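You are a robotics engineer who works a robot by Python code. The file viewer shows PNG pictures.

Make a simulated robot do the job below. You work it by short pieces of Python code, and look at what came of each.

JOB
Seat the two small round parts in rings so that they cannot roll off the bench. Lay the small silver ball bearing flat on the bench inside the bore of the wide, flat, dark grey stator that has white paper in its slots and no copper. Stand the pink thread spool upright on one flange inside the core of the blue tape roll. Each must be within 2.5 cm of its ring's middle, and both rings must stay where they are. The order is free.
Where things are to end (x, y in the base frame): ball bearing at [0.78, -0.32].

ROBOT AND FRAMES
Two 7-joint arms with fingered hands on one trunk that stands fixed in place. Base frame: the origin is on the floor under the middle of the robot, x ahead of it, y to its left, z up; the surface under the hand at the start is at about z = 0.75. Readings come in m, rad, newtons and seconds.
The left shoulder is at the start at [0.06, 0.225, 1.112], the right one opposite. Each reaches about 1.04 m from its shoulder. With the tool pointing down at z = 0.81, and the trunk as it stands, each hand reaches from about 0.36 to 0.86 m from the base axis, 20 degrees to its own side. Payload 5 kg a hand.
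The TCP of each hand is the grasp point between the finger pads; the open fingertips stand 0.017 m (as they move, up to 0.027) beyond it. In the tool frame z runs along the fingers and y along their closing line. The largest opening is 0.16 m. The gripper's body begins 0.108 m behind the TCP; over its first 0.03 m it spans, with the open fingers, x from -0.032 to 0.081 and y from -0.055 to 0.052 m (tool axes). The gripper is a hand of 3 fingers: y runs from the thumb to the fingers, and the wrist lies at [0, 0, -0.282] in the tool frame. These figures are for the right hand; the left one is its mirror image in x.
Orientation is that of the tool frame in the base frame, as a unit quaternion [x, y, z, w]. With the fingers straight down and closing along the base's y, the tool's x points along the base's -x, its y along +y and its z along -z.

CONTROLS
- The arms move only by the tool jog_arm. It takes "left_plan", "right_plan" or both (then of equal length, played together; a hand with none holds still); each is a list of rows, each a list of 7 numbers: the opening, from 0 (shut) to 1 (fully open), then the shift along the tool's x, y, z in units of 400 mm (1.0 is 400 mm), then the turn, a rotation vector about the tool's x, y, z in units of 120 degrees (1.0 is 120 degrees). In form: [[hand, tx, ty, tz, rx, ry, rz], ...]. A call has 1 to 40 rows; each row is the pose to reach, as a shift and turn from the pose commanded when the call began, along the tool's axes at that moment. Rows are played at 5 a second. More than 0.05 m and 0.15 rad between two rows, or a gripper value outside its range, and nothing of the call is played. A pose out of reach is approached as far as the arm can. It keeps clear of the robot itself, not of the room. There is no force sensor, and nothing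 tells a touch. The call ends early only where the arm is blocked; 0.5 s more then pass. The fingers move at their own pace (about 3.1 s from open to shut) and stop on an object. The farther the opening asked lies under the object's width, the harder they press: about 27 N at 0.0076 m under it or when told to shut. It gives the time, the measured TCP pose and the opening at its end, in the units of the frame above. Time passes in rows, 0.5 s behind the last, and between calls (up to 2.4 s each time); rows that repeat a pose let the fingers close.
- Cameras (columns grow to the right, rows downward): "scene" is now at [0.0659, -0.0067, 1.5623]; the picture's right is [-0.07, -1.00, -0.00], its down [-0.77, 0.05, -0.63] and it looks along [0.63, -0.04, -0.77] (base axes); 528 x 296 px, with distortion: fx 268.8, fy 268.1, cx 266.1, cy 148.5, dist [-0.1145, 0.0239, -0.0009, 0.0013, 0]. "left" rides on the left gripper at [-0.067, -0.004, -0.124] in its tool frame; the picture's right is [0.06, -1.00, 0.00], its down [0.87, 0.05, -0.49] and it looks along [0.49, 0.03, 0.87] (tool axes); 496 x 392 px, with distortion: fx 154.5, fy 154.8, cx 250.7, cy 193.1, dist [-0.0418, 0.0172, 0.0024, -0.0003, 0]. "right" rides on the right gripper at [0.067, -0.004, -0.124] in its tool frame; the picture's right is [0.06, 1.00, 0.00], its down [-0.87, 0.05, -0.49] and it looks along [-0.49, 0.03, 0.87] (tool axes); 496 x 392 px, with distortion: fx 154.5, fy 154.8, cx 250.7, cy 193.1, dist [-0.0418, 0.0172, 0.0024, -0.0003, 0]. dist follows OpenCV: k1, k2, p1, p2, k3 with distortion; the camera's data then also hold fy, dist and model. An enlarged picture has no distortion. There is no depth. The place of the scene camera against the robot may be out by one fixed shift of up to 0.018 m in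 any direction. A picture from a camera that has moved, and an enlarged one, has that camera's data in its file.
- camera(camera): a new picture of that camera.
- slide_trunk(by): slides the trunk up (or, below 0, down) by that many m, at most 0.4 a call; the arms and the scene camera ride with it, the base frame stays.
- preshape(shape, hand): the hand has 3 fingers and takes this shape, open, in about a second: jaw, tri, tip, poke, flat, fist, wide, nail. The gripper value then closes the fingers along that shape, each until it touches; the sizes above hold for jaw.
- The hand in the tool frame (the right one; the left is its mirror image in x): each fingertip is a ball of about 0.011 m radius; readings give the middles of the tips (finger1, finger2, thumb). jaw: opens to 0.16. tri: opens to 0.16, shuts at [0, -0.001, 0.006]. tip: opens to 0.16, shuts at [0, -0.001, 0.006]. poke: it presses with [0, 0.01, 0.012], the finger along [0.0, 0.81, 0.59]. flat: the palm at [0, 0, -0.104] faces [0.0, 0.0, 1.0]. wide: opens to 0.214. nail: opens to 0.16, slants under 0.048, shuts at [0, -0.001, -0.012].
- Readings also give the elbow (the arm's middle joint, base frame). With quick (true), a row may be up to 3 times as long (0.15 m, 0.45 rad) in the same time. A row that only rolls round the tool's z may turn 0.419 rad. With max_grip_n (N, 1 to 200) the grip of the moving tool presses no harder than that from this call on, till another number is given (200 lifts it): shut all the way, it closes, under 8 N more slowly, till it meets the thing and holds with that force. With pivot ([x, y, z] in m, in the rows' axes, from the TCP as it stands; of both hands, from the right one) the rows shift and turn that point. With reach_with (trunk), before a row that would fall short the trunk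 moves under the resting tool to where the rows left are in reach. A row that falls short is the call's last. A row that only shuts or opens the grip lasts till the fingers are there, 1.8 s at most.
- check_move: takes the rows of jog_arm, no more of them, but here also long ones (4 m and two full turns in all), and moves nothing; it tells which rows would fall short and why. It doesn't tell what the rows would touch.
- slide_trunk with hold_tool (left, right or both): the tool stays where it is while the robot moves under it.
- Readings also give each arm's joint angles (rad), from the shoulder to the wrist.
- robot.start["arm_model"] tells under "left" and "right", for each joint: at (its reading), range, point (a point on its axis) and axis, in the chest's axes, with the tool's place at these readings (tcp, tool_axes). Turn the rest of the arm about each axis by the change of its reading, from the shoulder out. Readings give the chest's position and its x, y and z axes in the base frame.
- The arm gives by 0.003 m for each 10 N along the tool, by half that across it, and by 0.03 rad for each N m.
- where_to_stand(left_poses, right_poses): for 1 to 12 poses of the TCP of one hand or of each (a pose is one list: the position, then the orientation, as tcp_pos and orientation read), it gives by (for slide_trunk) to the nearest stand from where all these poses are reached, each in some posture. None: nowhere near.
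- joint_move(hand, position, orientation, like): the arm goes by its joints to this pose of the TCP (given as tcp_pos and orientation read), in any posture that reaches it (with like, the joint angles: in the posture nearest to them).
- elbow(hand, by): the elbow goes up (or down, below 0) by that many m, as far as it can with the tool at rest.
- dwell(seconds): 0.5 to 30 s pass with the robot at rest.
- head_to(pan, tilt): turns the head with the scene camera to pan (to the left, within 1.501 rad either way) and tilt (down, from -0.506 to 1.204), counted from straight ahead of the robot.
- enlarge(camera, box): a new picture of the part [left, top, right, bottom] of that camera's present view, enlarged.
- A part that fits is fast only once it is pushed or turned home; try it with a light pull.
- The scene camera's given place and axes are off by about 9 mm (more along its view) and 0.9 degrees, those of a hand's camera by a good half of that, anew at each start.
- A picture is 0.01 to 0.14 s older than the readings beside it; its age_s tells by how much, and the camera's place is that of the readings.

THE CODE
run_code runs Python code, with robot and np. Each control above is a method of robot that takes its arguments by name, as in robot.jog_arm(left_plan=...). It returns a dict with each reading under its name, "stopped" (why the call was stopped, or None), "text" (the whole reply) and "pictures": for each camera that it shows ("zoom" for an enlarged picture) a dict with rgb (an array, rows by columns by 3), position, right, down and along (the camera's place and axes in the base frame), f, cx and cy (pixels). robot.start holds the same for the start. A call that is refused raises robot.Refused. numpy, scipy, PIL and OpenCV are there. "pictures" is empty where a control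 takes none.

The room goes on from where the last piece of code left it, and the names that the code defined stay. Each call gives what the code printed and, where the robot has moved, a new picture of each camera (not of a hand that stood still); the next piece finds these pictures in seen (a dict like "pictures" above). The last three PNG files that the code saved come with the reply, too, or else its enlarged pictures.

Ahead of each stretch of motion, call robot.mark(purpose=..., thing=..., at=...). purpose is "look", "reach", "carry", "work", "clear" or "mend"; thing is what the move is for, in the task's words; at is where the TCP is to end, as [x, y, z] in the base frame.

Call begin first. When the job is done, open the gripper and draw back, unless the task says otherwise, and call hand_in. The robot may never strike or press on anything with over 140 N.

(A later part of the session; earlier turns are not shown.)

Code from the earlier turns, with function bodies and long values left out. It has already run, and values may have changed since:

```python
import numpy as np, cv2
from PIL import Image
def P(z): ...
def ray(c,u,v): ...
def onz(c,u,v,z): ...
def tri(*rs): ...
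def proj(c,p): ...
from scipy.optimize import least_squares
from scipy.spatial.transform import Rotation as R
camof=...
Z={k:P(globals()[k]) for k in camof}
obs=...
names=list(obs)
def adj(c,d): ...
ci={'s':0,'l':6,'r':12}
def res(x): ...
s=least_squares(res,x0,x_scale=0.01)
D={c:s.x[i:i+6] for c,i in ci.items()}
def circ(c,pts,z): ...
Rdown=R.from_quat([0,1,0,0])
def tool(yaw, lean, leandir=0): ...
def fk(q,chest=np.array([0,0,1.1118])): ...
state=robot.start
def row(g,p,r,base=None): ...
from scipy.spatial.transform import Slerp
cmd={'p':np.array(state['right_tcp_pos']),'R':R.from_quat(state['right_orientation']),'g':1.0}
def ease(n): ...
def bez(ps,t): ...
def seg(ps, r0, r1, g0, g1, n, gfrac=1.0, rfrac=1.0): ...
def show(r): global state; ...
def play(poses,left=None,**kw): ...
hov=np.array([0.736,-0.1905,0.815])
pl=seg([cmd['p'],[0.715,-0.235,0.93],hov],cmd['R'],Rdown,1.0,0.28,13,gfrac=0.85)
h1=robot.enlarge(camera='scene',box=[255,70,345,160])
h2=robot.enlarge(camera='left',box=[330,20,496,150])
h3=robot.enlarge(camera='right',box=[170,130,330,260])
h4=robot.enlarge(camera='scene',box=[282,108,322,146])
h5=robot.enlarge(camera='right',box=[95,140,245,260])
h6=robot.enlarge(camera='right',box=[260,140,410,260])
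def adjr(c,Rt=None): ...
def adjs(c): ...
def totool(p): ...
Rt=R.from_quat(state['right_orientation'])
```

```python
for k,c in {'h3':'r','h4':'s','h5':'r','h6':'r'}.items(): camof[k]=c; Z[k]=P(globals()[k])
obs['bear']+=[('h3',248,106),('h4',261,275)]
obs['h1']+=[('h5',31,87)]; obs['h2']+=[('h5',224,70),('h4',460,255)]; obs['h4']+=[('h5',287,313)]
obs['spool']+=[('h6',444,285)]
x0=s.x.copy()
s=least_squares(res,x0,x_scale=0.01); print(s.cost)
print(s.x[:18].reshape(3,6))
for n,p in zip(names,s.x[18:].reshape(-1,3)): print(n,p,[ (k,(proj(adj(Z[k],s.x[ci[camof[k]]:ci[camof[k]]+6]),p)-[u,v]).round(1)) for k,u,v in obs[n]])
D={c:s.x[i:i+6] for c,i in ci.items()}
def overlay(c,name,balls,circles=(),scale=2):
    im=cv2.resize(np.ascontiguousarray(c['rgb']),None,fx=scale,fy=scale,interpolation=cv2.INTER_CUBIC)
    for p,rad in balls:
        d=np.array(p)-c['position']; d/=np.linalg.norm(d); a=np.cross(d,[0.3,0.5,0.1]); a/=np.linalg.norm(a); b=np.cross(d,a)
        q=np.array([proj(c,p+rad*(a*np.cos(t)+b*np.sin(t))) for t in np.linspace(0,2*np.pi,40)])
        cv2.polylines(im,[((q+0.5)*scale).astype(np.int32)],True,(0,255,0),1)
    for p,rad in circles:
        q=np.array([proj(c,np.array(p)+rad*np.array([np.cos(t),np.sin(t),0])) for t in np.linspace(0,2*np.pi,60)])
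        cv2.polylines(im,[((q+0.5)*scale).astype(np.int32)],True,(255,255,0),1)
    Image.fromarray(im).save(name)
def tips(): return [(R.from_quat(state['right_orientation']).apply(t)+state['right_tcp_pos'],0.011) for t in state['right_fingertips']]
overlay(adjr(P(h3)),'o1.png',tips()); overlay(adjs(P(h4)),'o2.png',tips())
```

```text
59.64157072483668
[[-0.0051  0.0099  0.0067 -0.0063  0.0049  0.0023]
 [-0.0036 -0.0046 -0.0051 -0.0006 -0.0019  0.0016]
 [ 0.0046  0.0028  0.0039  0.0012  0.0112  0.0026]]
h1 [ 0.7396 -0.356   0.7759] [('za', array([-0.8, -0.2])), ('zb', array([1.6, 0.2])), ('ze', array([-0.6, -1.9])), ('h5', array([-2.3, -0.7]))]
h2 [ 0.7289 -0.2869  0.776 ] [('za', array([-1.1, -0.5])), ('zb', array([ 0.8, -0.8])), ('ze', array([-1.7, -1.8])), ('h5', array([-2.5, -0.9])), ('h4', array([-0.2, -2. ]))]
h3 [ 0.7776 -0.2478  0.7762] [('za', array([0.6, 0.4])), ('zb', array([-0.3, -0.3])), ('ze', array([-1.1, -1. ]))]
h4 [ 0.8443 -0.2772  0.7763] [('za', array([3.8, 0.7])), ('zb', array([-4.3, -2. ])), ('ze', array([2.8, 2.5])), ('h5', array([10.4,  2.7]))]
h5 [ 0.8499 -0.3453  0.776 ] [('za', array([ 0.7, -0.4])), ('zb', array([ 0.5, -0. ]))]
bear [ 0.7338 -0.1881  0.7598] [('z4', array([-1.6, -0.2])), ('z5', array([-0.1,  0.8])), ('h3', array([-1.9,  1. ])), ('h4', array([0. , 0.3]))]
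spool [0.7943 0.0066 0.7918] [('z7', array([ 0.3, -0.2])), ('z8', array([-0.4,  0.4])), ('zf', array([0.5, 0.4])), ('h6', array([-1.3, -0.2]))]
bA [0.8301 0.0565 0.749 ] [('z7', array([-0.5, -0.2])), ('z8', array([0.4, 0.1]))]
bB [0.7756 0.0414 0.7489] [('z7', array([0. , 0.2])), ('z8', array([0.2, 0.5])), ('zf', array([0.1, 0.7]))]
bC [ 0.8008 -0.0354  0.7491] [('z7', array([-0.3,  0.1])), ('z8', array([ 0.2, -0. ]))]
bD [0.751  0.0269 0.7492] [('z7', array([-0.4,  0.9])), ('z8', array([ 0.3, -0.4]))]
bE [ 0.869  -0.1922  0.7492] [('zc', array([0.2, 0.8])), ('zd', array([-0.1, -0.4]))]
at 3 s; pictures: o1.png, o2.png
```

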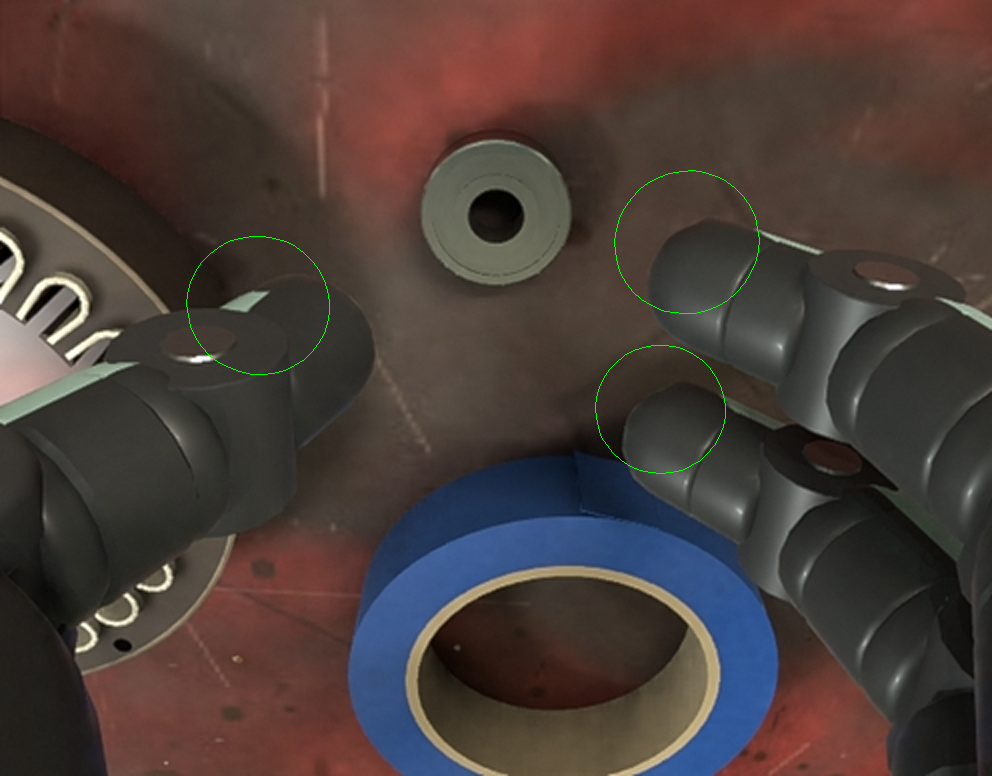

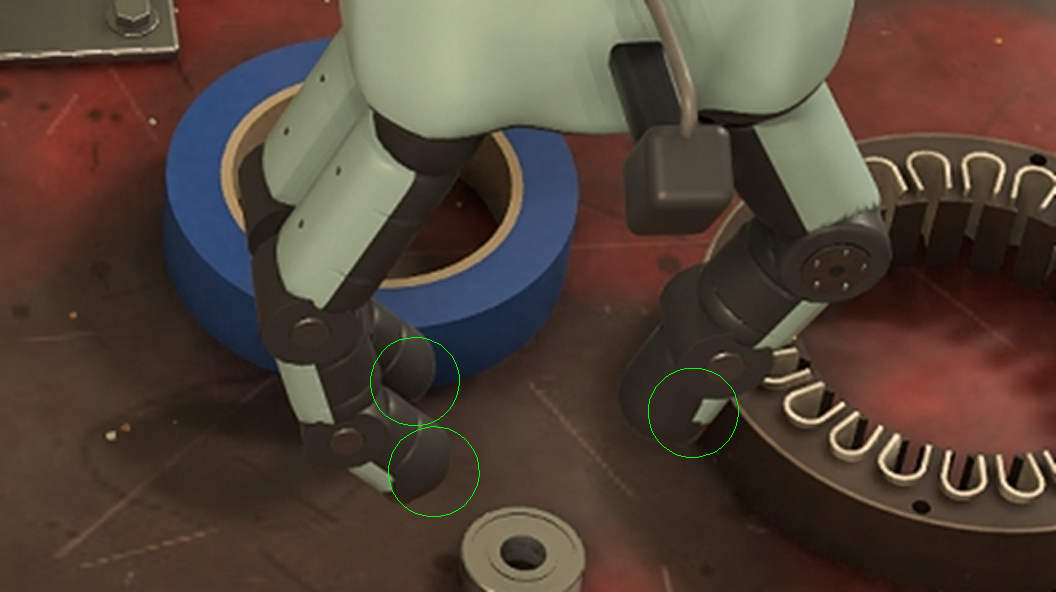

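```python
obs['h4']=obs['h4'][:3]
T1=[t[0] for t in tips()]
tdir=[Rdown.apply([0,-0.7,0.7]),Rdown.apply([0,-0.7,0.7]),Rdown.apply([0,0.55,0.83])]
tobs=[[('h3',353.5,140),('h4',207.5,231)],[('h3',337.5,217.5),('h4',201,184)],[('h3',154,171),('h4',330,201)]]
def res2(x):
    r=list(res(x[:-6]))
    a=x[-6:]
    for i in range(3):
        p=T1[i]+Rdown.apply([0,a[0],a[1]] if i<2 else [0,a[2],a[3]])
        for k,u,v in tobs[i]:
            c=adj(Z[k],x[ci[camof[k]]:ci[camof[k]]+6]); r+=list((proj(c,p)-[u,v])/3)
    r+=list(a/0.002)
    return np.array(r)
s2=least_squares(res2,np.r_[s.x,np.zeros(6)],x_scale=0.01); print(s2.cost,s2.x[-6:])
print(s2.x[:18].reshape(3,6))
for n,p in zip(names,s2.x[18:-6].reshape(-1,3)): print(n,p,[ (k,(proj(adj(Z[k],s2.x[ci[camof[k]]:ci[camof[k]]+6]),p)-[u,v]).round(1)) for k,u,v in obs[n]])
print(s2.fun[-18:].round(1))
D={c:s2.x[i:i+6] for c,i in ci.items()}
overlay(adjr(P(h3)),'o1.png',tips()); overlay(adjs(P(h4)),'o2.png',tips())
for n,(c,a,b) in {'tDIP':(h5,(347,154),(362,184)),'tPIP':(h5,(178,221),(420,133)),'fDIP':(h6,(182,117),(174,221)),'fPIP':(h6,(325,201),(155,167))}.items():
    p,e=tri(ray(adjr(P(c)),*a),ray(adjs(P(h4)),*b)); print(n,totool(p),e)
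```

```text
19.11981074520328 [-0.0003  0.0006  0.0029  0.0001  0.      0.    ]
[[-0.0132  0.0033  0.014  -0.0042  0.0077  0.0069]
 [-0.0053 -0.0047 -0.0041 -0.0017  0.0041  0.0026]
 [-0.0011 -0.0018  0.0031  0.0011  0.0072  0.0039]]
h1 [ 0.7354 -0.3608  0.7746] [('za', array([-0. ,  0.3])), ('zb', array([ 0.4, -0.5])), ('ze', array([-0. , -0.5])), ('h5', array([-0.3,  0.3]))]
h2 [ 0.7246 -0.2913  0.7747] [('za', array([-0.4, -0.1])), ('zb', array([-0.1, -1.4])), ('ze', array([-0.9, -0.5])), ('h5', array([-0.3,  0.3])), ('h4', array([ 0.5, -1.6]))]
h3 [ 0.774  -0.2513  0.7747] [('za', array([0.4, 0.3])), ('zb', array([-0.1, -0.1])), ('ze', array([-0.5, -0.5]))]
h4 [ 0.8422 -0.2786  0.7746] [('za', array([-0.2, -0.4])), ('zb', array([ 0. , -0.2])), ('ze', array([0.2, 0.2]))]
h5 [ 0.8468 -0.3491  0.7746] [('za', array([ 0.8, -0.5])), ('zb', array([ 0.6, -0.1]))]
bear [ 0.73   -0.1919  0.7572] [('z4', array([-0.9,  0.7])), ('z5', array([0.4, 0.7])), ('h3', array([-0.2,  2.2])), ('h4', array([0.6, 1.1]))]
spool [0.7909 0.0052 0.7896] [('z7', array([ 0. , -0.3])), ('z8', array([-0.4,  0.8])), ('zf', array([-0.2,  0.3])), ('h6', array([-0.3,  0.7]))]
bA [0.8267 0.0556 0.7465] [('z7', array([-0.3, -0.4])), ('z8', array([0.2, 0.2]))]
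bB [0.7719 0.0402 0.7464] [('z7', array([-0. , -0.2])), ('z8', array([ 0.3, -0. ])), ('zf', array([ 0.2, -0. ]))]
bC [ 0.7973 -0.0372  0.7466] [('z7', array([-0.4,  0.1])), ('z8', array([ 0.3, -0. ]))]
bD [0.747  0.0255 0.7467] [('z7', array([-0.5,  0.8])), ('z8', array([ 0.4, -0.4]))]
bE [ 0.8661 -0.1949  0.7467] [('zc', array([0.1, 1. ])), ('zd', array([-0.1, -0.4]))]
[-0.1 -0.9  0.6 -0.8  0.6 -0.  -0.2 -0.1 -0.2 -0.8  0.6 -0.6 -0.1  0.3
  1.5  0.1  0.   0. ]
tDIP [ 0.0086 -0.0432 -0.0145] [0.0002, 0.0002]
tPIP [ 0.0104 -0.065  -0.0504] [0.0004, 0.0004]
fDIP [ 0.0235  0.051  -0.0104] [0.0002, 0.0002]
fPIP [ 0.0238  0.063  -0.05  ] [0.0004, 0.0004]
at 3 s; pictures: o1.png, o2.png
```

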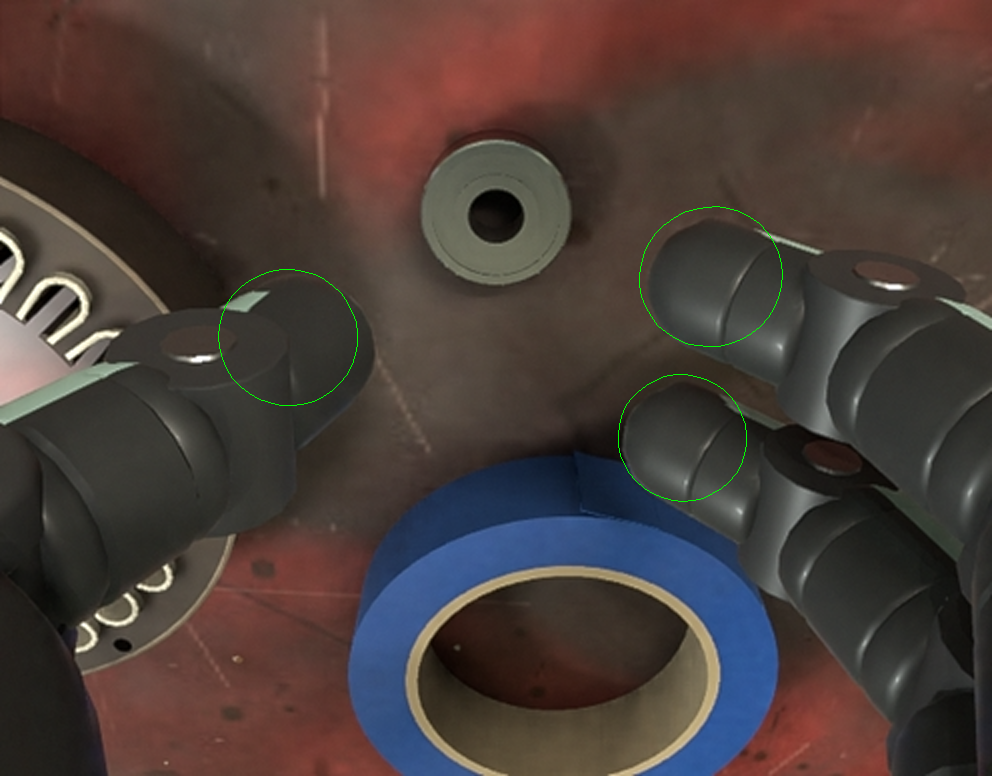

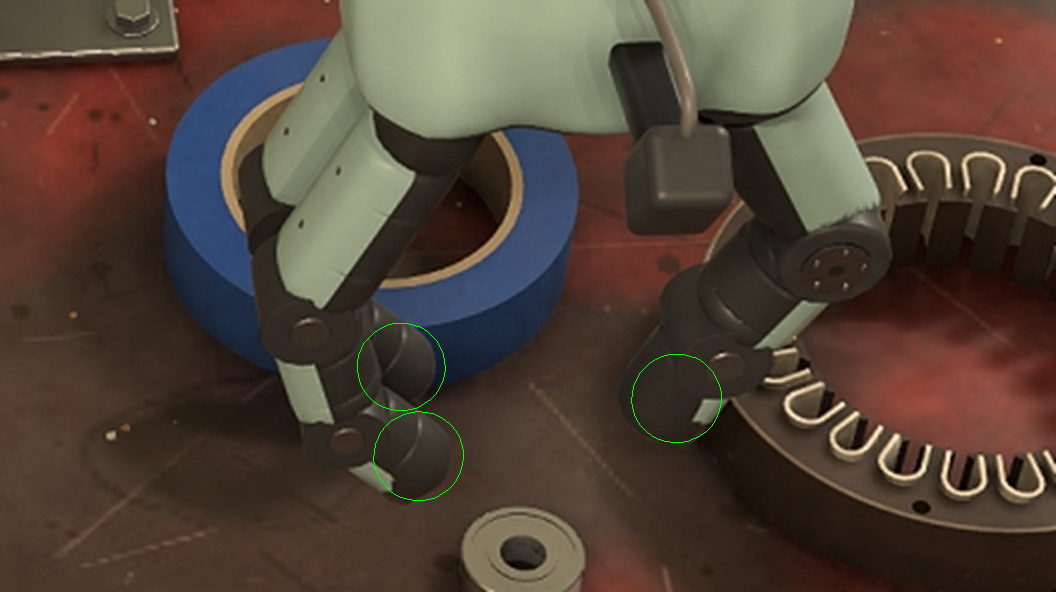

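```python
off=cmd['p']-np.array(state['right_tcp_pos'])
tgt=np.array([0.730,-0.193,0.7665])+off
pl=seg([cmd['p'],[tgt[0],tgt[1],0.795],tgt],cmd['R'],Rdown,0.28,0.28,6)
r=play(pl)
i1=robot.enlarge(camera='scene',box=[282,118,322,156])
i2=robot.enlarge(camera='right',box=[190,155,320,255])
overlay(adjr(P(i2)),'o1.png',tips(),[([0.730,-0.1919,0.7572],0.0156)]); overlay(adjs(P(i1)),'o2.png',tips(),[([0.730,-0.1919,0.7572],0.0156)])
```

```text
stopped None
time_s 4.6
right_tcp_pos [0.7296, -0.193, 0.7681]
right_orientation [0.001, 1.0, 0.0, 0.001]
right_gripper_width 0.0457
right_fingertips [[0.0151, 0.0325, 0.006], [-0.0149, 0.0327, 0.0056], [0.0003, -0.0351, 0.0049]]
right_joint angles [-0.033, 1.131, -0.042, 1.166, -0.682, 1.044, -1.573]
chest position [-0.0006, 0.0001, 1.112]
cmd [ 0.731  -0.1935  0.7674] [0. 1. 0. 0.]
at 5 s; pictures: scene, right, o1.png, o2.png
```

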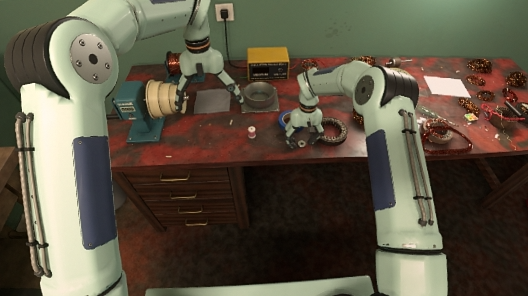

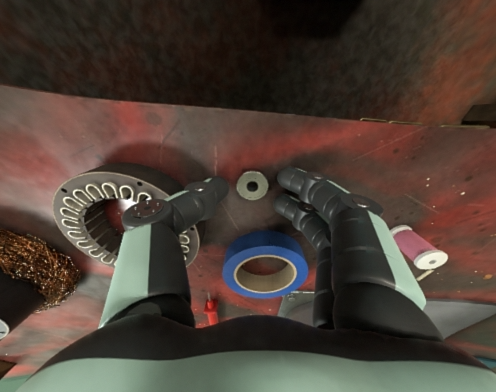

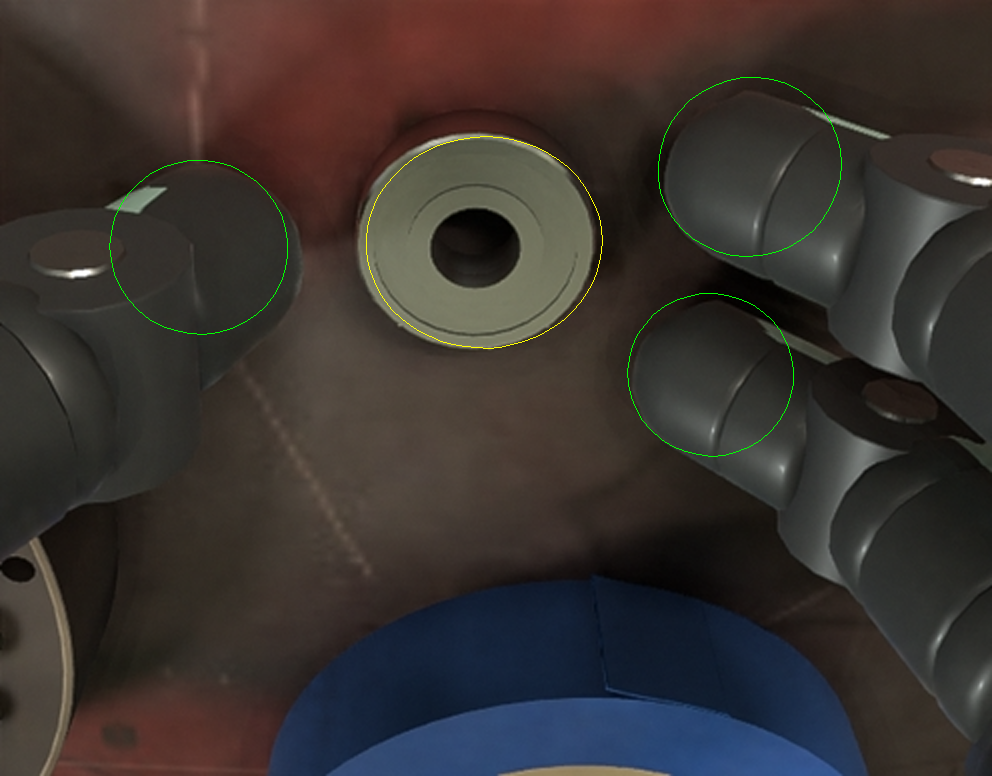

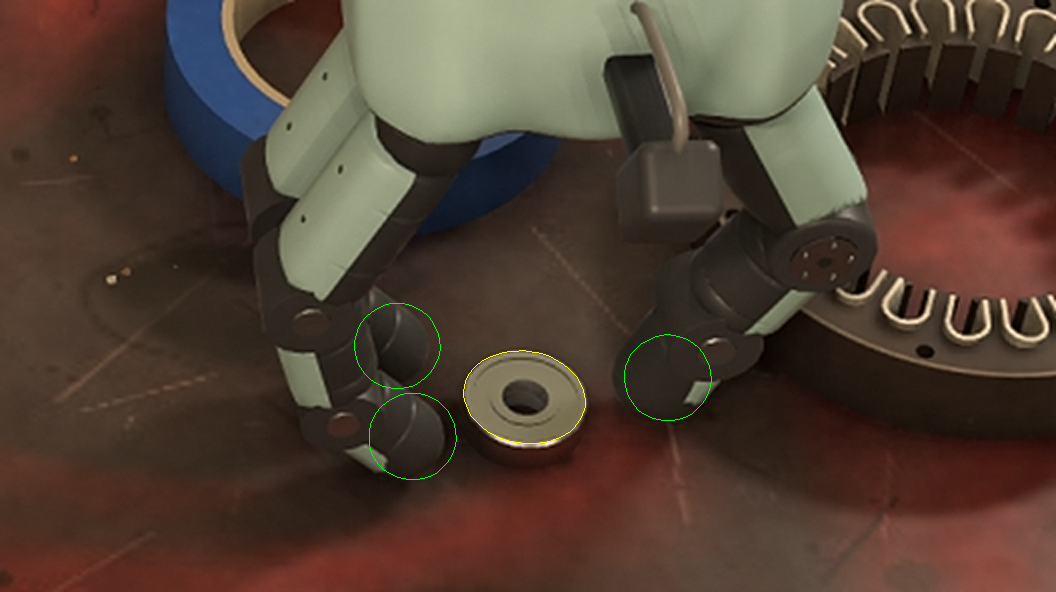

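```python
p=cmd['p']+[0.0003,-0.0003,-0.002]
r=play([(0.25,p,Rdown),(0,p,Rdown),(0,p,Rdown),(0,p,Rdown)],max_grip_n=6)
print(r['text'])
i1=robot.enlarge(camera='scene',box=[282,118,322,156])
i2=robot.enlarge(camera='right',box=[190,155,320,255])
overlay(adjr(P(i2)),'o1.png',tips(),[([0.730,-0.1919,0.7572],0.0156)]); overlay(adjs(P(i1)),'o2.png',tips(),[([0.730,-0.1919,0.7572],0.0156)])
```

```text
stopped None
time_s 5.9
right_tcp_pos [0.7311, -0.1936, 0.7669]
right_orientation [0.001, 1.0, -0.001, 0.002]
right_gripper_width 0.0362
right_fingertips [[0.0154, 0.0258, 0.004], [-0.0152, 0.0253, 0.0055], [-0.0002, -0.0274, 0.0039]]
right_joint angles [-0.035, 1.134, -0.044, 1.159, -0.686, 1.045, -1.571]
chest position [-0.0005, 0.0002, 1.1118]
cmd [ 0.7313 -0.1938  0.7654] [0. 1. 0. 0.]
time_s: 5.9
left_tcp_pos: [0.6765, 0.1241, 1.04]
left_orientation: [0.0, 1.0, 0.0, 0.001]
left_gripper_width: 0.16
left_shape: jaw
left_fingertips: [[-0.0154, 0.0911, 0.0059], [0.0154, 0.0904, 0.0061], [-0.0003, -0.0918, 0.0052]]
left_joint angles: [-0.346, 0.745, -0.145, 1.246, -0.686, 1.482, 1.47]
left_elbow: [0.3449, 0.224, 1.3994]
right_tcp_pos: [0.7311, -0.1936, 0.7669]
right_orientation: [0.001, 1.0, -0.001, 0.002]
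right_gripper_width: 0.0362
right_shape: jaw
right_fingertips: [[0.0154, 0.0258, 0.004], [-0.0152, 0.0253, 0.0055], [-0.0002, -0.0274, 0.0039]]
right_joint angles: [-0.035, 1.134, -0.044, 1.159, -0.686, 1.045, -1.571]
right_elbow: [0.4407, -0.2606, 1.2438]
right joints allow a turn about the tool's z of: [5.585, -1.571]
trunk travel left (down, up): [-0.5, 0.09]
chest position: [-0.0005, 0.0002, 1.1118]
chest axes: [[1.0, -0.0001, 0.0002], [0.0001, 1.0, -0.0001], [-0.0002, 0.0001, 1.0]]
head pan, tilt: [-0.068, 0.885]
at 6 s; pictures: scene, right, o1.png, o2.png
```

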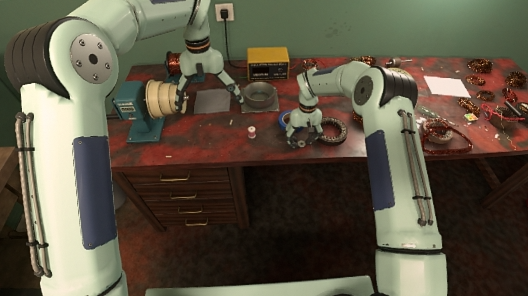

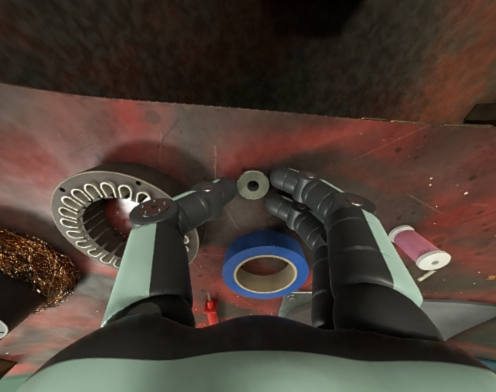

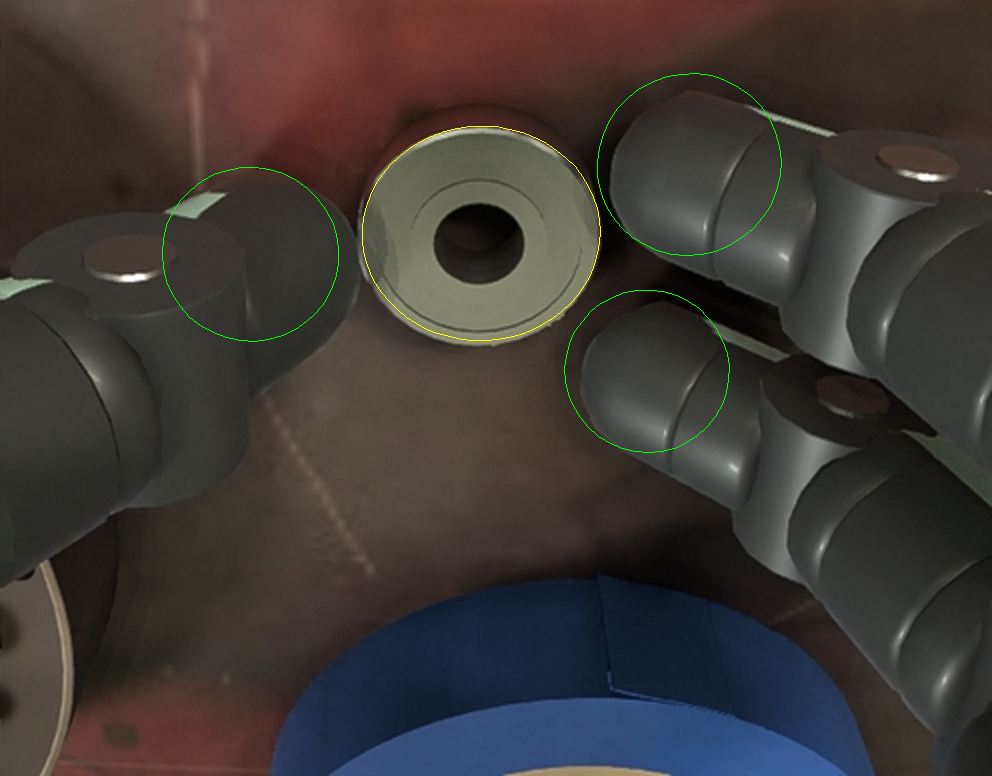

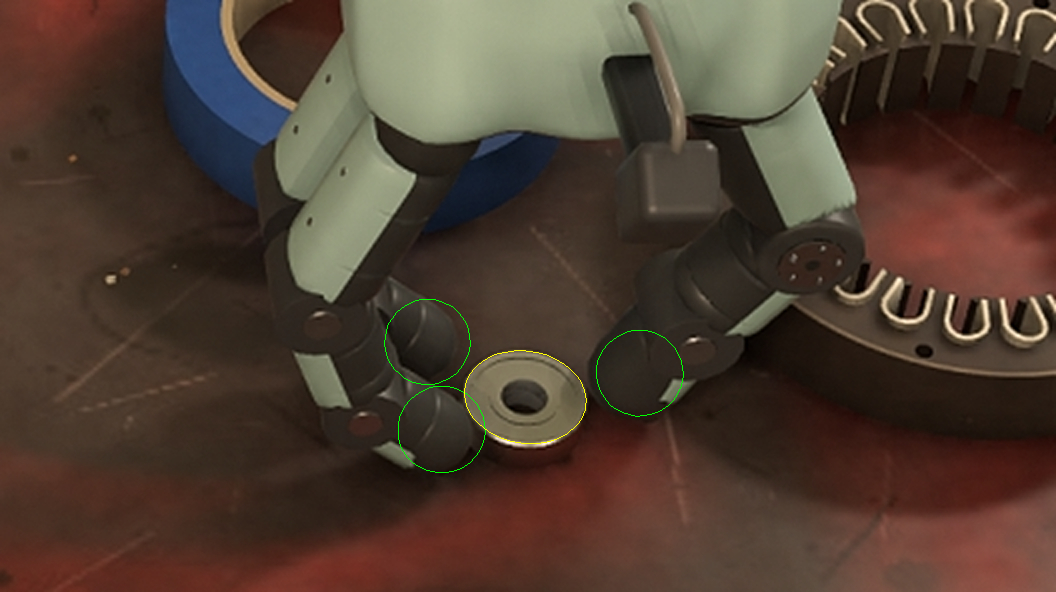

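```python
c=robot.camera(camera='right'); print(c['text']); print(c.keys())
i1=robot.enlarge(camera='scene',box=[290,132,314,156])
i2=robot.enlarge(camera='right',box=[215,160,300,225])
```

```text
taken
dict_keys(['stopped', 'text', 'taken', 'pictures'])
at 6 s; pictures: 076_zoom.png, 077_zoom.png
```

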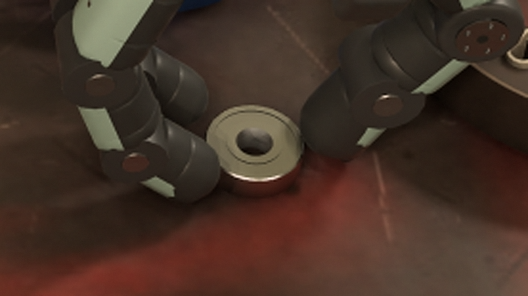

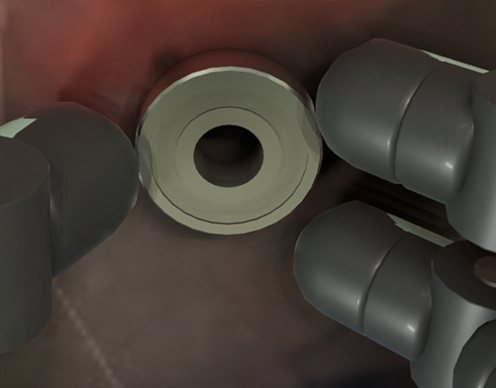

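```python
robot.mark(purpose='carry',thing='ball bearing',at=[0.786,-0.318,0.78])
p=cmd['p'].copy()
r=play([(0,p+[0,0,d],Rdown) for d in (0.0015,0.002,0.003,0.007,0.014,0.021,0.026)],max_grip_n=6)
i1=robot.enlarge(camera='scene',box=[282,114,322,152])
i2=robot.enlarge(camera='right',box=[190,155,320,255])
overlay(adjr(P(i2)),'o1.png',tips()); overlay(adjs(P(i1)),'o2.png',tips())
```

```text
stopped None
time_s 8.0
right_tcp_pos [0.7305, -0.1929, 0.7914]
right_orientation [0.0, 1.0, 0.0, 0.001]
right_gripper_width 0.0124
right_fingertips [[0.015, 0.0171, 0.0066], [-0.0149, 0.0173, 0.006], [0.0002, -0.0185, 0.0051]]
right_joint angles [-0.045, 1.096, -0.042, 1.171, -0.688, 1.08, -1.587]
chest position [-0.0001, 0.0001, 1.1118]
cmd [ 0.7313 -0.1938  0.7914] [0. 1. 0. 0.]
at 8 s; pictures: scene, right, o1.png, o2.png
```

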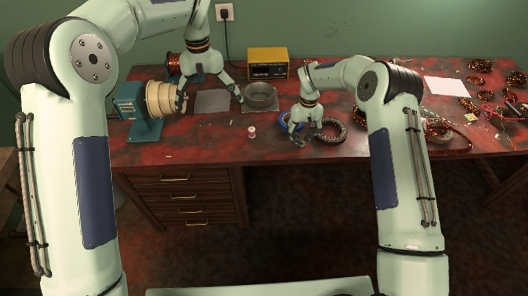

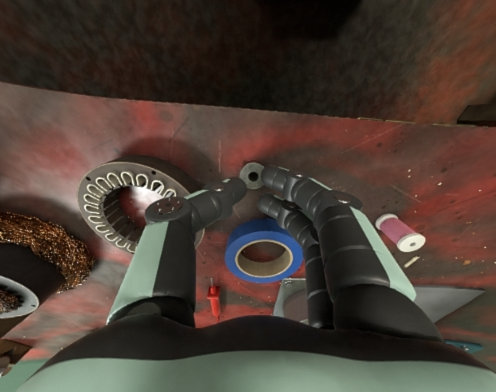

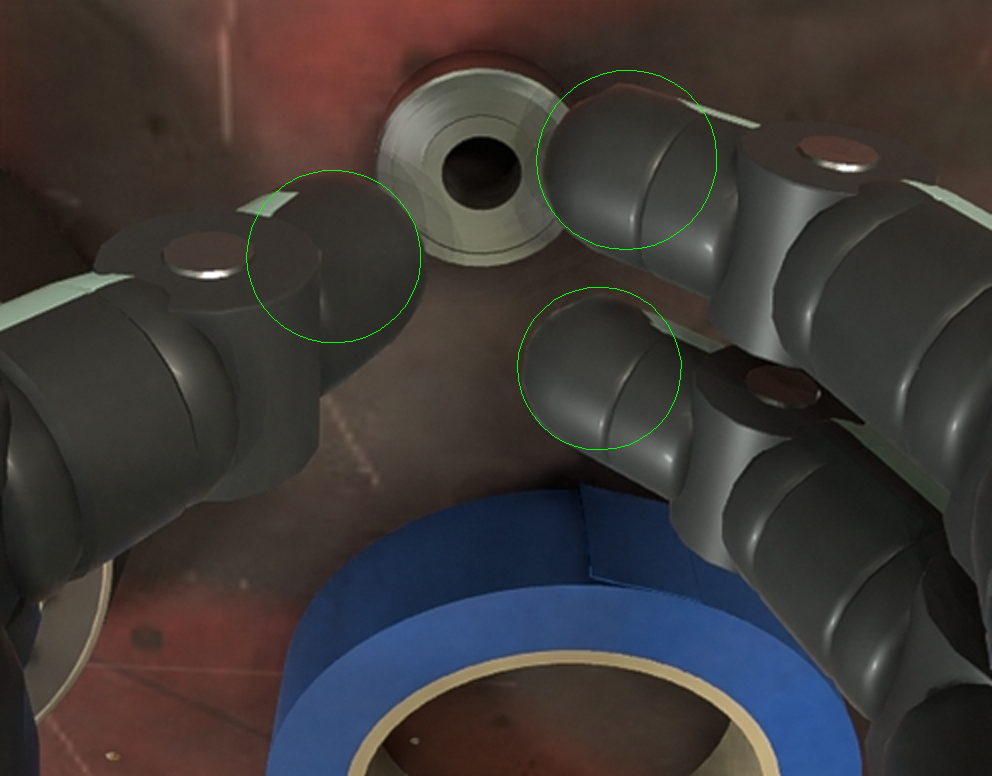

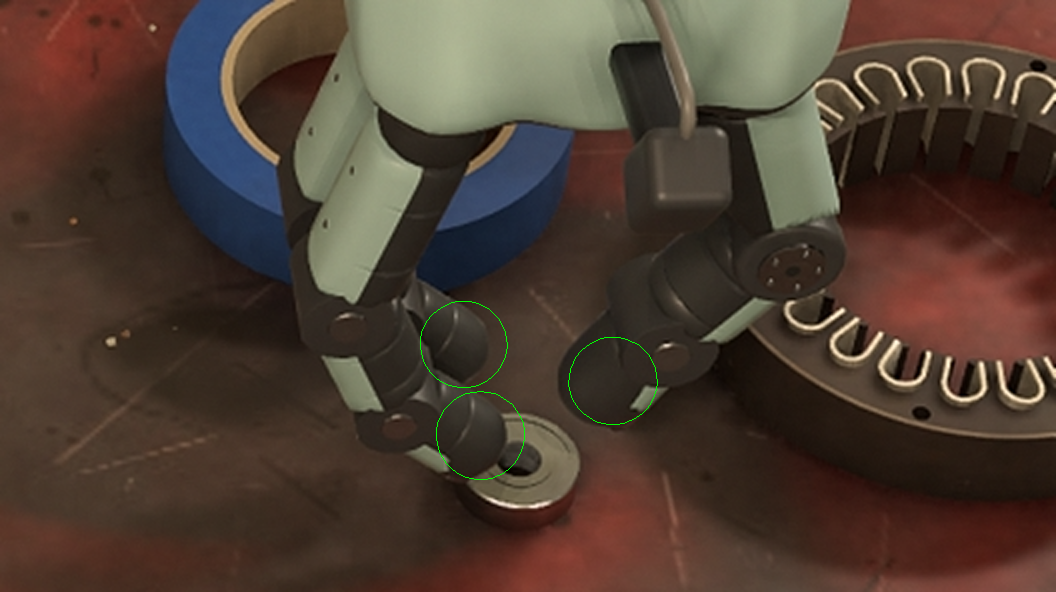

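```python
Z['i2']=P(i2);camof['i2']='r';Z['i1']=P(i1);camof['i1']='s'
def res3(x):
    r=list(res2(x)); pts=x[18:-6].reshape(-1,3)
    r.append((pts[7:,2].mean()-0.7503)/0.0003)
    return np.array(r)
s3=least_squares(res3,s2.x,x_scale=0.01); print(s3.cost,s3.x[-6:])
print(s3.x[:18].reshape(3,6))
for n,p in zip(names,s3.x[18:-6].reshape(-1,3)): print(n,p)
D={c:s3.x[i:i+6] for c,i in ci.items()}
zt=s3.x[18:-6].reshape(-1,3)[5,2]
print('bearing now',onz(adjr(P(i2)),240.5,86,zt),onz(adjs(P(i1)),259.5,229,zt))
print(circ(adjr(P(i2)),[(188,83),(240,34),(240,133),(275,46),(275,120),(200,52)],zt))
print(circ(adjs(P(i1)),[(290,231),(261,207),(261,252),(280,246),(282,215),(243,247)],zt))
print(state['right_tcp_pos'])
```

```text
20.793164319861653 [ 0.0001 -0.0006  0.0028 -0.0007  0.      0.    ]
[[-0.0132  0.0035  0.0137 -0.0039  0.0063  0.0058]
 [-0.0063 -0.0054 -0.003  -0.0026  0.0041  0.0027]
 [-0.0018 -0.0017  0.0057  0.002   0.0079  0.0038]]
h1 [ 0.7345 -0.3603  0.7773]
h2 [ 0.7238 -0.2909  0.7773]
h3 [ 0.773  -0.251   0.7774]
h4 [ 0.841  -0.2783  0.7773]
h5 [ 0.8457 -0.3488  0.7773]
bear [ 0.7291 -0.1916  0.7601]
spool [0.7896 0.0048 0.7929]
bA [0.8251 0.055  0.7502]
bB [0.7707 0.0396 0.75  ]
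bC [ 0.796  -0.0373  0.7502]
bD [0.7459 0.025  0.7503]
bE [ 0.8644 -0.1945  0.7503]
bearing now [ 0.7288 -0.1919  0.7601] [ 0.7291 -0.1905  0.7601]
(array([ 0.7287, -0.1919,  0.0158]), np.float64(0.0001475980412575864))
(array([ 0.7292, -0.1906,  0.0153]), np.float64(0.0004991223243159069))
[0.7305, -0.1929, 0.7914]
at 8 s; pictures: none, as the robot has not moved
```

```python
robot.mark(purpose='mend',thing='ball bearing',at=[0.7288,-0.1925,0.768])
tgt=np.array([0.7296,-0.1931,0.7685]); p=cmd['p'].copy()
pl=[(0.26,p+(tgt-p)*f,Rdown) for f in (0.03,0.1,0.25,0.5,0.78,0.95,1.0,1.0)]+[(0,tgt,Rdown)]*4
r=play(pl,max_grip_n=8)
i1=robot.enlarge(camera='scene',box=[290,132,314,156])
i2=robot.enlarge(camera='right',box=[215,160,300,225])
```

```text
stopped None
time_s 11.7
right_tcp_pos [0.73, -0.1949, 0.7692]
right_orientation [0.001, 1.0, -0.001, 0.002]
right_gripper_width 0.0219
right_fingertips [[0.0149, 0.0222, 0.006], [-0.0159, 0.0188, 0.0058], [-0.0001, -0.0253, 0.0049]]
right_joint angles [-0.037, 1.127, -0.044, 1.171, -0.686, 1.04, -1.566]
chest position [-0.0003, 0.0002, 1.1118]
cmd [ 0.7296 -0.1931  0.7685] [0. 1. 0. 0.]
at 12 s; pictures: scene, right, 083_zoom.png, 084_zoom.png
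```

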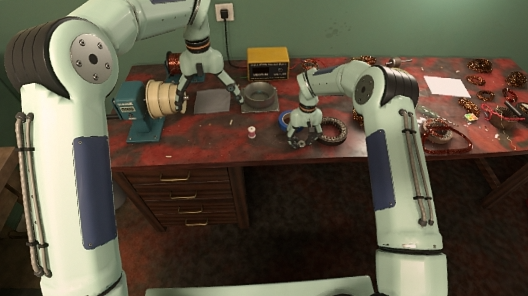

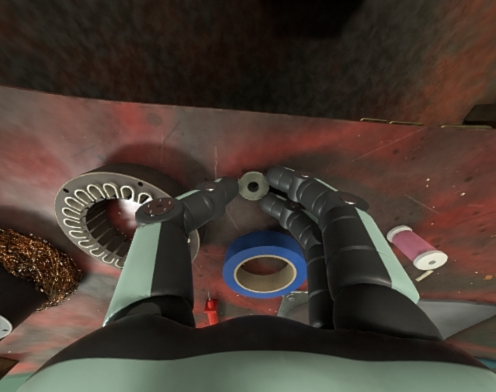

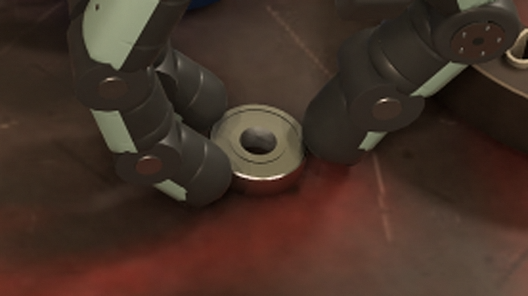

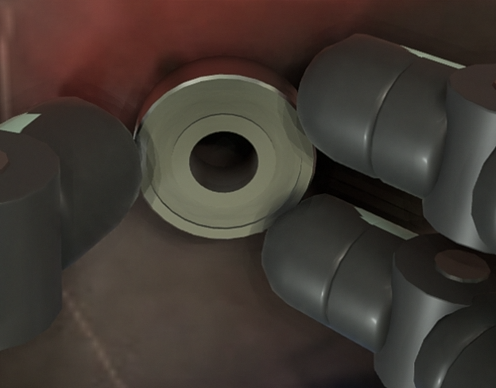

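```python
robot.mark(purpose='carry',thing='ball bearing',at=[0.786,-0.318,0.78])
p=cmd['p'].copy()
r=play([(0,p+[0,0,d],Rdown) for d in (0.001,0.004,0.009,0.015,0.019)])
i1=robot.enlarge(camera='scene',box=[290,128,314,152])
i2=robot.enlarge(camera='right',box=[215,160,300,225])
```

```text
stopped None
time_s 13.2
right_tcp_pos [0.7294, -0.193, 0.7871]
right_orientation [0.0, 1.0, 0.0, 0.001]
right_gripper_width 0.0076
right_fingertips [[0.0152, 0.0144, 0.0055], [-0.0149, 0.0125, 0.0057], [-0.0008, -0.0152, 0.0036]]
right_joint angles [-0.045, 1.098, -0.042, 1.182, -0.688, 1.068, -1.578]
chest position [-0.0001, 0.0001, 1.1118]
cmd [ 0.7296 -0.1931  0.7875] [0. 1. 0. 0.]
at 13 s; pictures: scene, right, 087_zoom.png, 088_zoom.png
```

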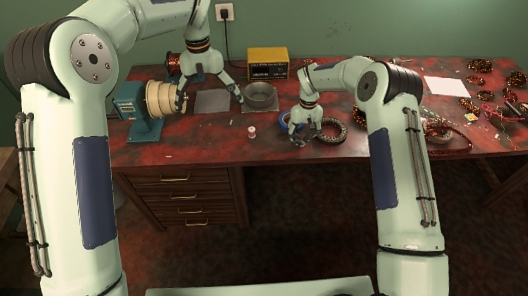

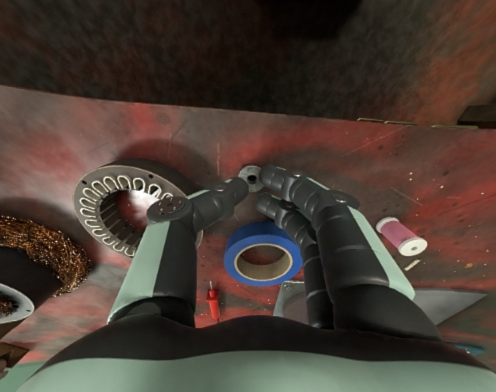

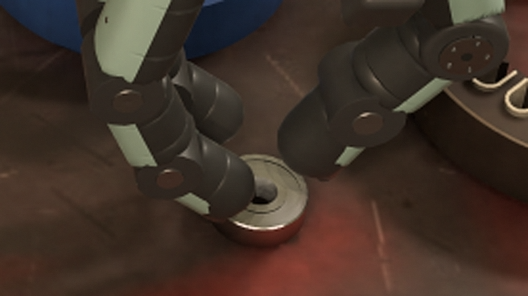

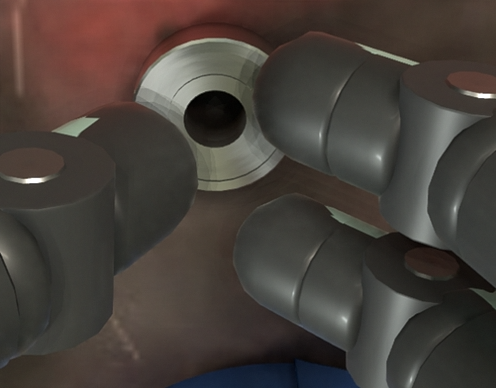

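```python
robot.mark(purpose='mend',thing='ball bearing',at=[0.7288,-0.1925,0.812])
p=cmd['p'].copy()
r=play([(g,p+[0,0,d],Rdown) for g,d in ((0.1,0.006),(0.17,0.016),(0.25,0.024),(0.3,0.027))])
r=robot.preshape(shape='nail',hand='right'); show(r); print(r['right_shape'])
```

```text
stopped None
time_s 14.5
right_tcp_pos [0.7304, -0.1913, 0.8127]
right_orientation [0.0, 1.0, 0.0, 0.001]
right_gripper_width 0.0367
right_fingertips [[0.0154, 0.028, 0.0065], [-0.0153, 0.0279, 0.0052], [0.0, -0.0292, 0.0052]]
right_joint angles [-0.059, 1.058, -0.04, 1.187, -0.691, 1.112, -1.595]
chest position [-0.0001, 0.0001, 1.1118]
cmd [ 0.7296 -0.1931  0.8145] [0. 1. 0. 0.]
stopped None
time_s 15.5
right_tcp_pos [0.7304, -0.1912, 0.8124]
right_orientation [0.0, 1.0, 0.0, 0.001]
right_gripper_width 0.1579
right_fingertips [[0.0153, 0.0872, 0.0074], [-0.0154, 0.0879, 0.0075], [-0.0001, -0.0885, 0.0055]]
right_joint angles [-0.059, 1.058, -0.04, 1.185, -0.691, 1.114, -1.597]
chest position [-0.0001, 0.0001, 1.1118]
nail
at 15 s; pictures: scene, right
```

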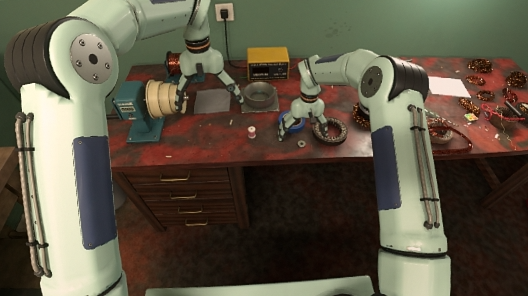

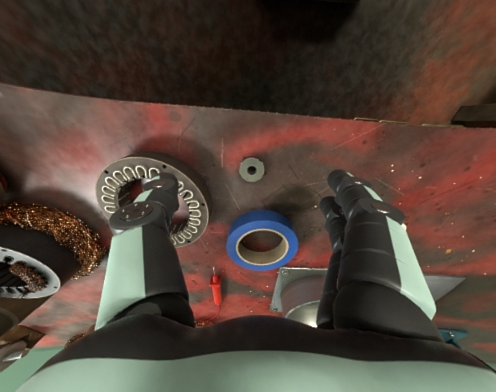

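```python
j1=robot.enlarge(camera='left',box=[325,60,405,122])
j2=robot.enlarge(camera='scene',box=[268,116,316,152])
j3=robot.enlarge(camera='right',box=[225,140,375,240])
def adjl(c): return adj(c,D['l'])
overlay(adjl(P(j1)),'o1.png',tips()); overlay(adjs(P(j2)),'o2.png',tips()); overlay(adjr(P(j3)),'o3.png',tips())
print(P(j1)['position'],P(j3)['position'])
```

```text
[0.7433 0.1195 1.1653] [ 0.6625 -0.1967  0.9381]
at 15 s; pictures: o1.png, o2.png, o3.png
```

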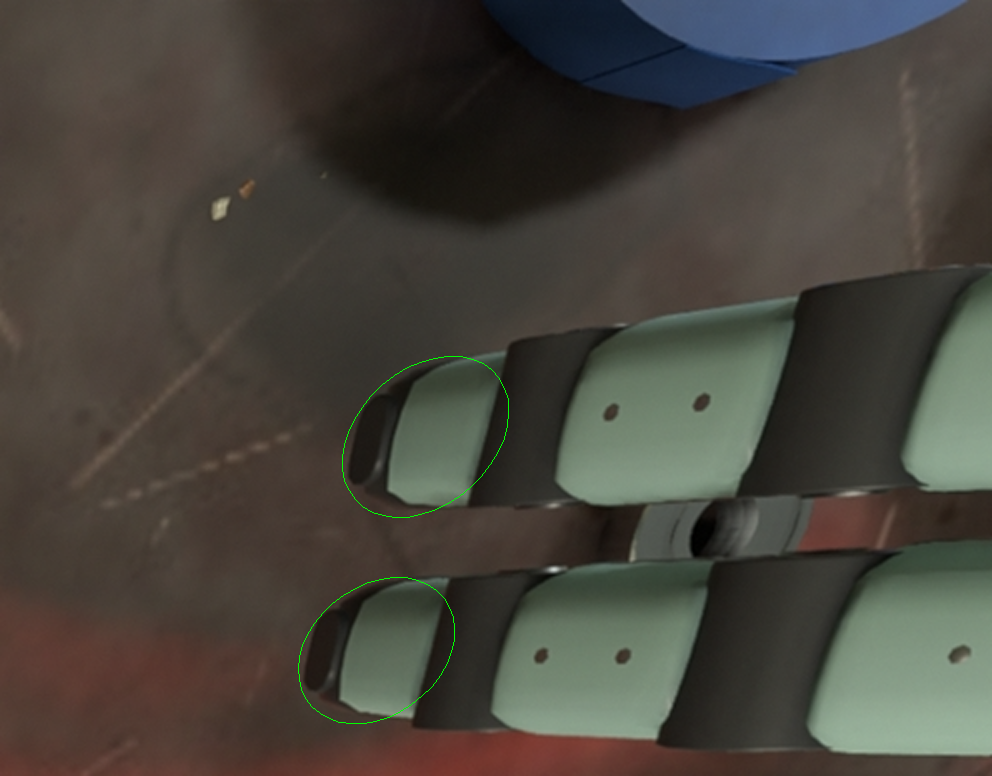

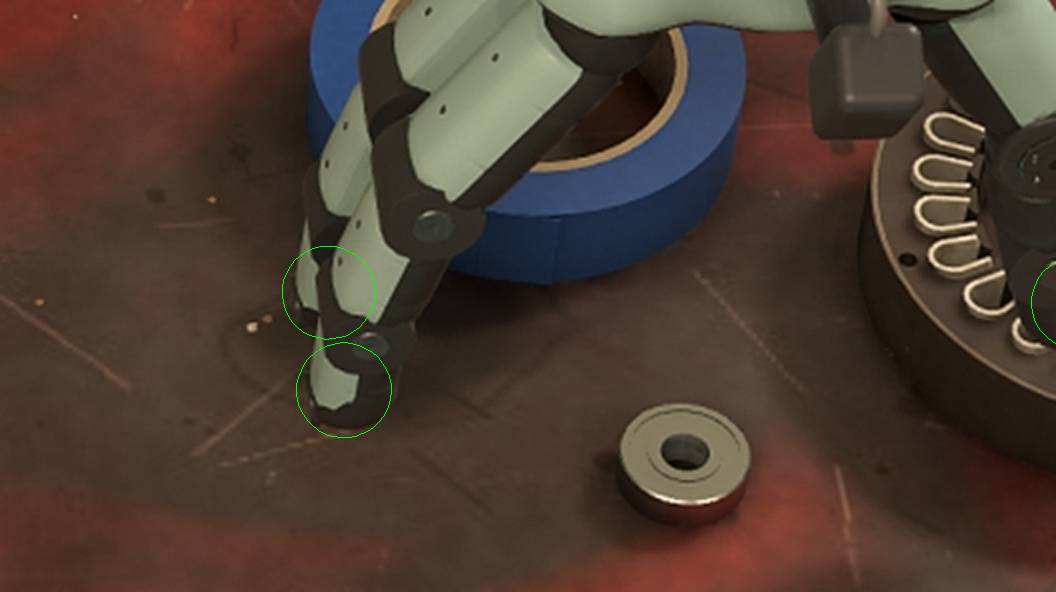

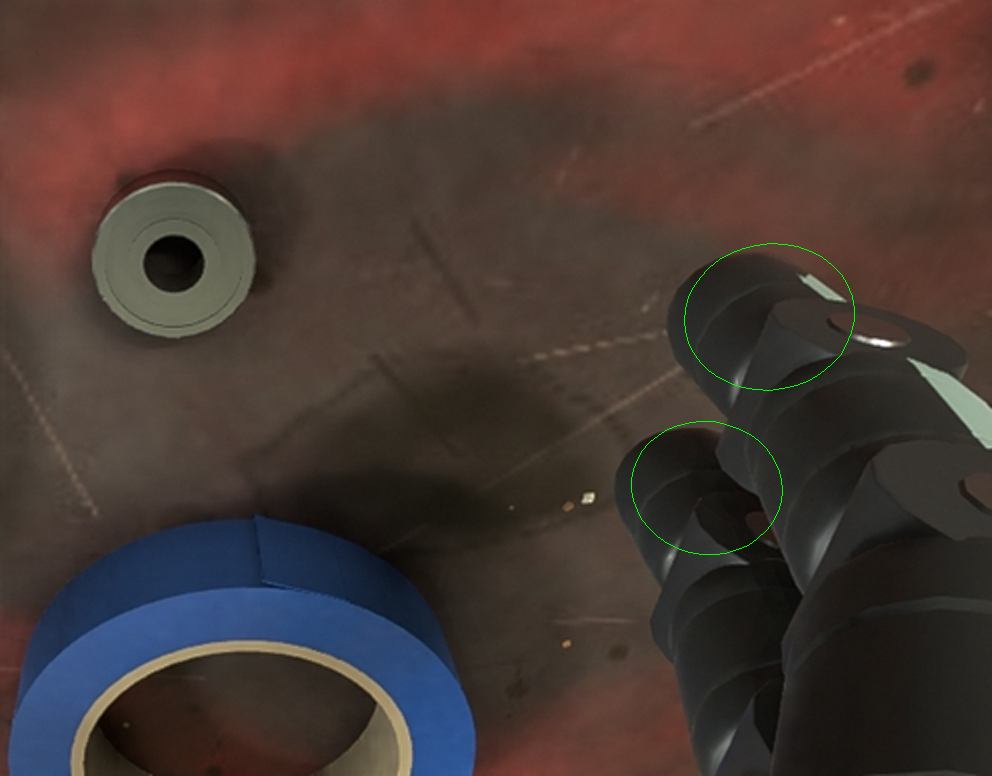

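```python
print('bearing',onz(adjr(P(j3)),86.5,129.5,0.7601),onz(adjs(P(j2)),342,226,0.7601))
p=cmd['p'].copy(); n=12
pl=[(1+(0.265-1)*min(1,(i+1)/10),p+[0,0.0005,-0.019*max(0,(i-5)/6)],Rdown) for i in range(n)]
robot.mark(purpose='mend',thing='ball bearing',at=[0.7288,-0.1925,0.755])
r=play(pl,max_grip_n=200)
k1=robot.enlarge(camera='scene',box=[282,112,322,152])
k2=robot.enlarge(camera='right',box=[130,140,370,260])
overlay(adjs(P(k1)),'o2.png',tips()); overlay(adjr(P(k2)),'o3.png',tips())
print(P(k2)['position'])
```

```text
bearing [ 0.7284 -0.1924  0.7601] [ 0.7286 -0.1908  0.7601]
stopped None
time_s 21.6
right_tcp_pos [0.7288, -0.1923, 0.7953]
right_orientation [0.0, 1.0, 0.0, 0.001]
right_gripper_width 0.0469
right_fingertips [[0.0155, 0.0314, -0.012], [-0.0156, 0.0321, -0.0123], [-0.0006, -0.0337, -0.0134]]
right_joint angles [-0.049, 1.086, -0.04, 1.182, -0.689, 1.082, -1.583]
chest position [-0.0001, 0.0001, 1.1118]
cmd [ 0.7296 -0.1926  0.7955] [0. 1. 0. 0.]
[ 0.6627 -0.1977  0.9193]
at 22 s; pictures: scene, right, o2.png, o3.png
```

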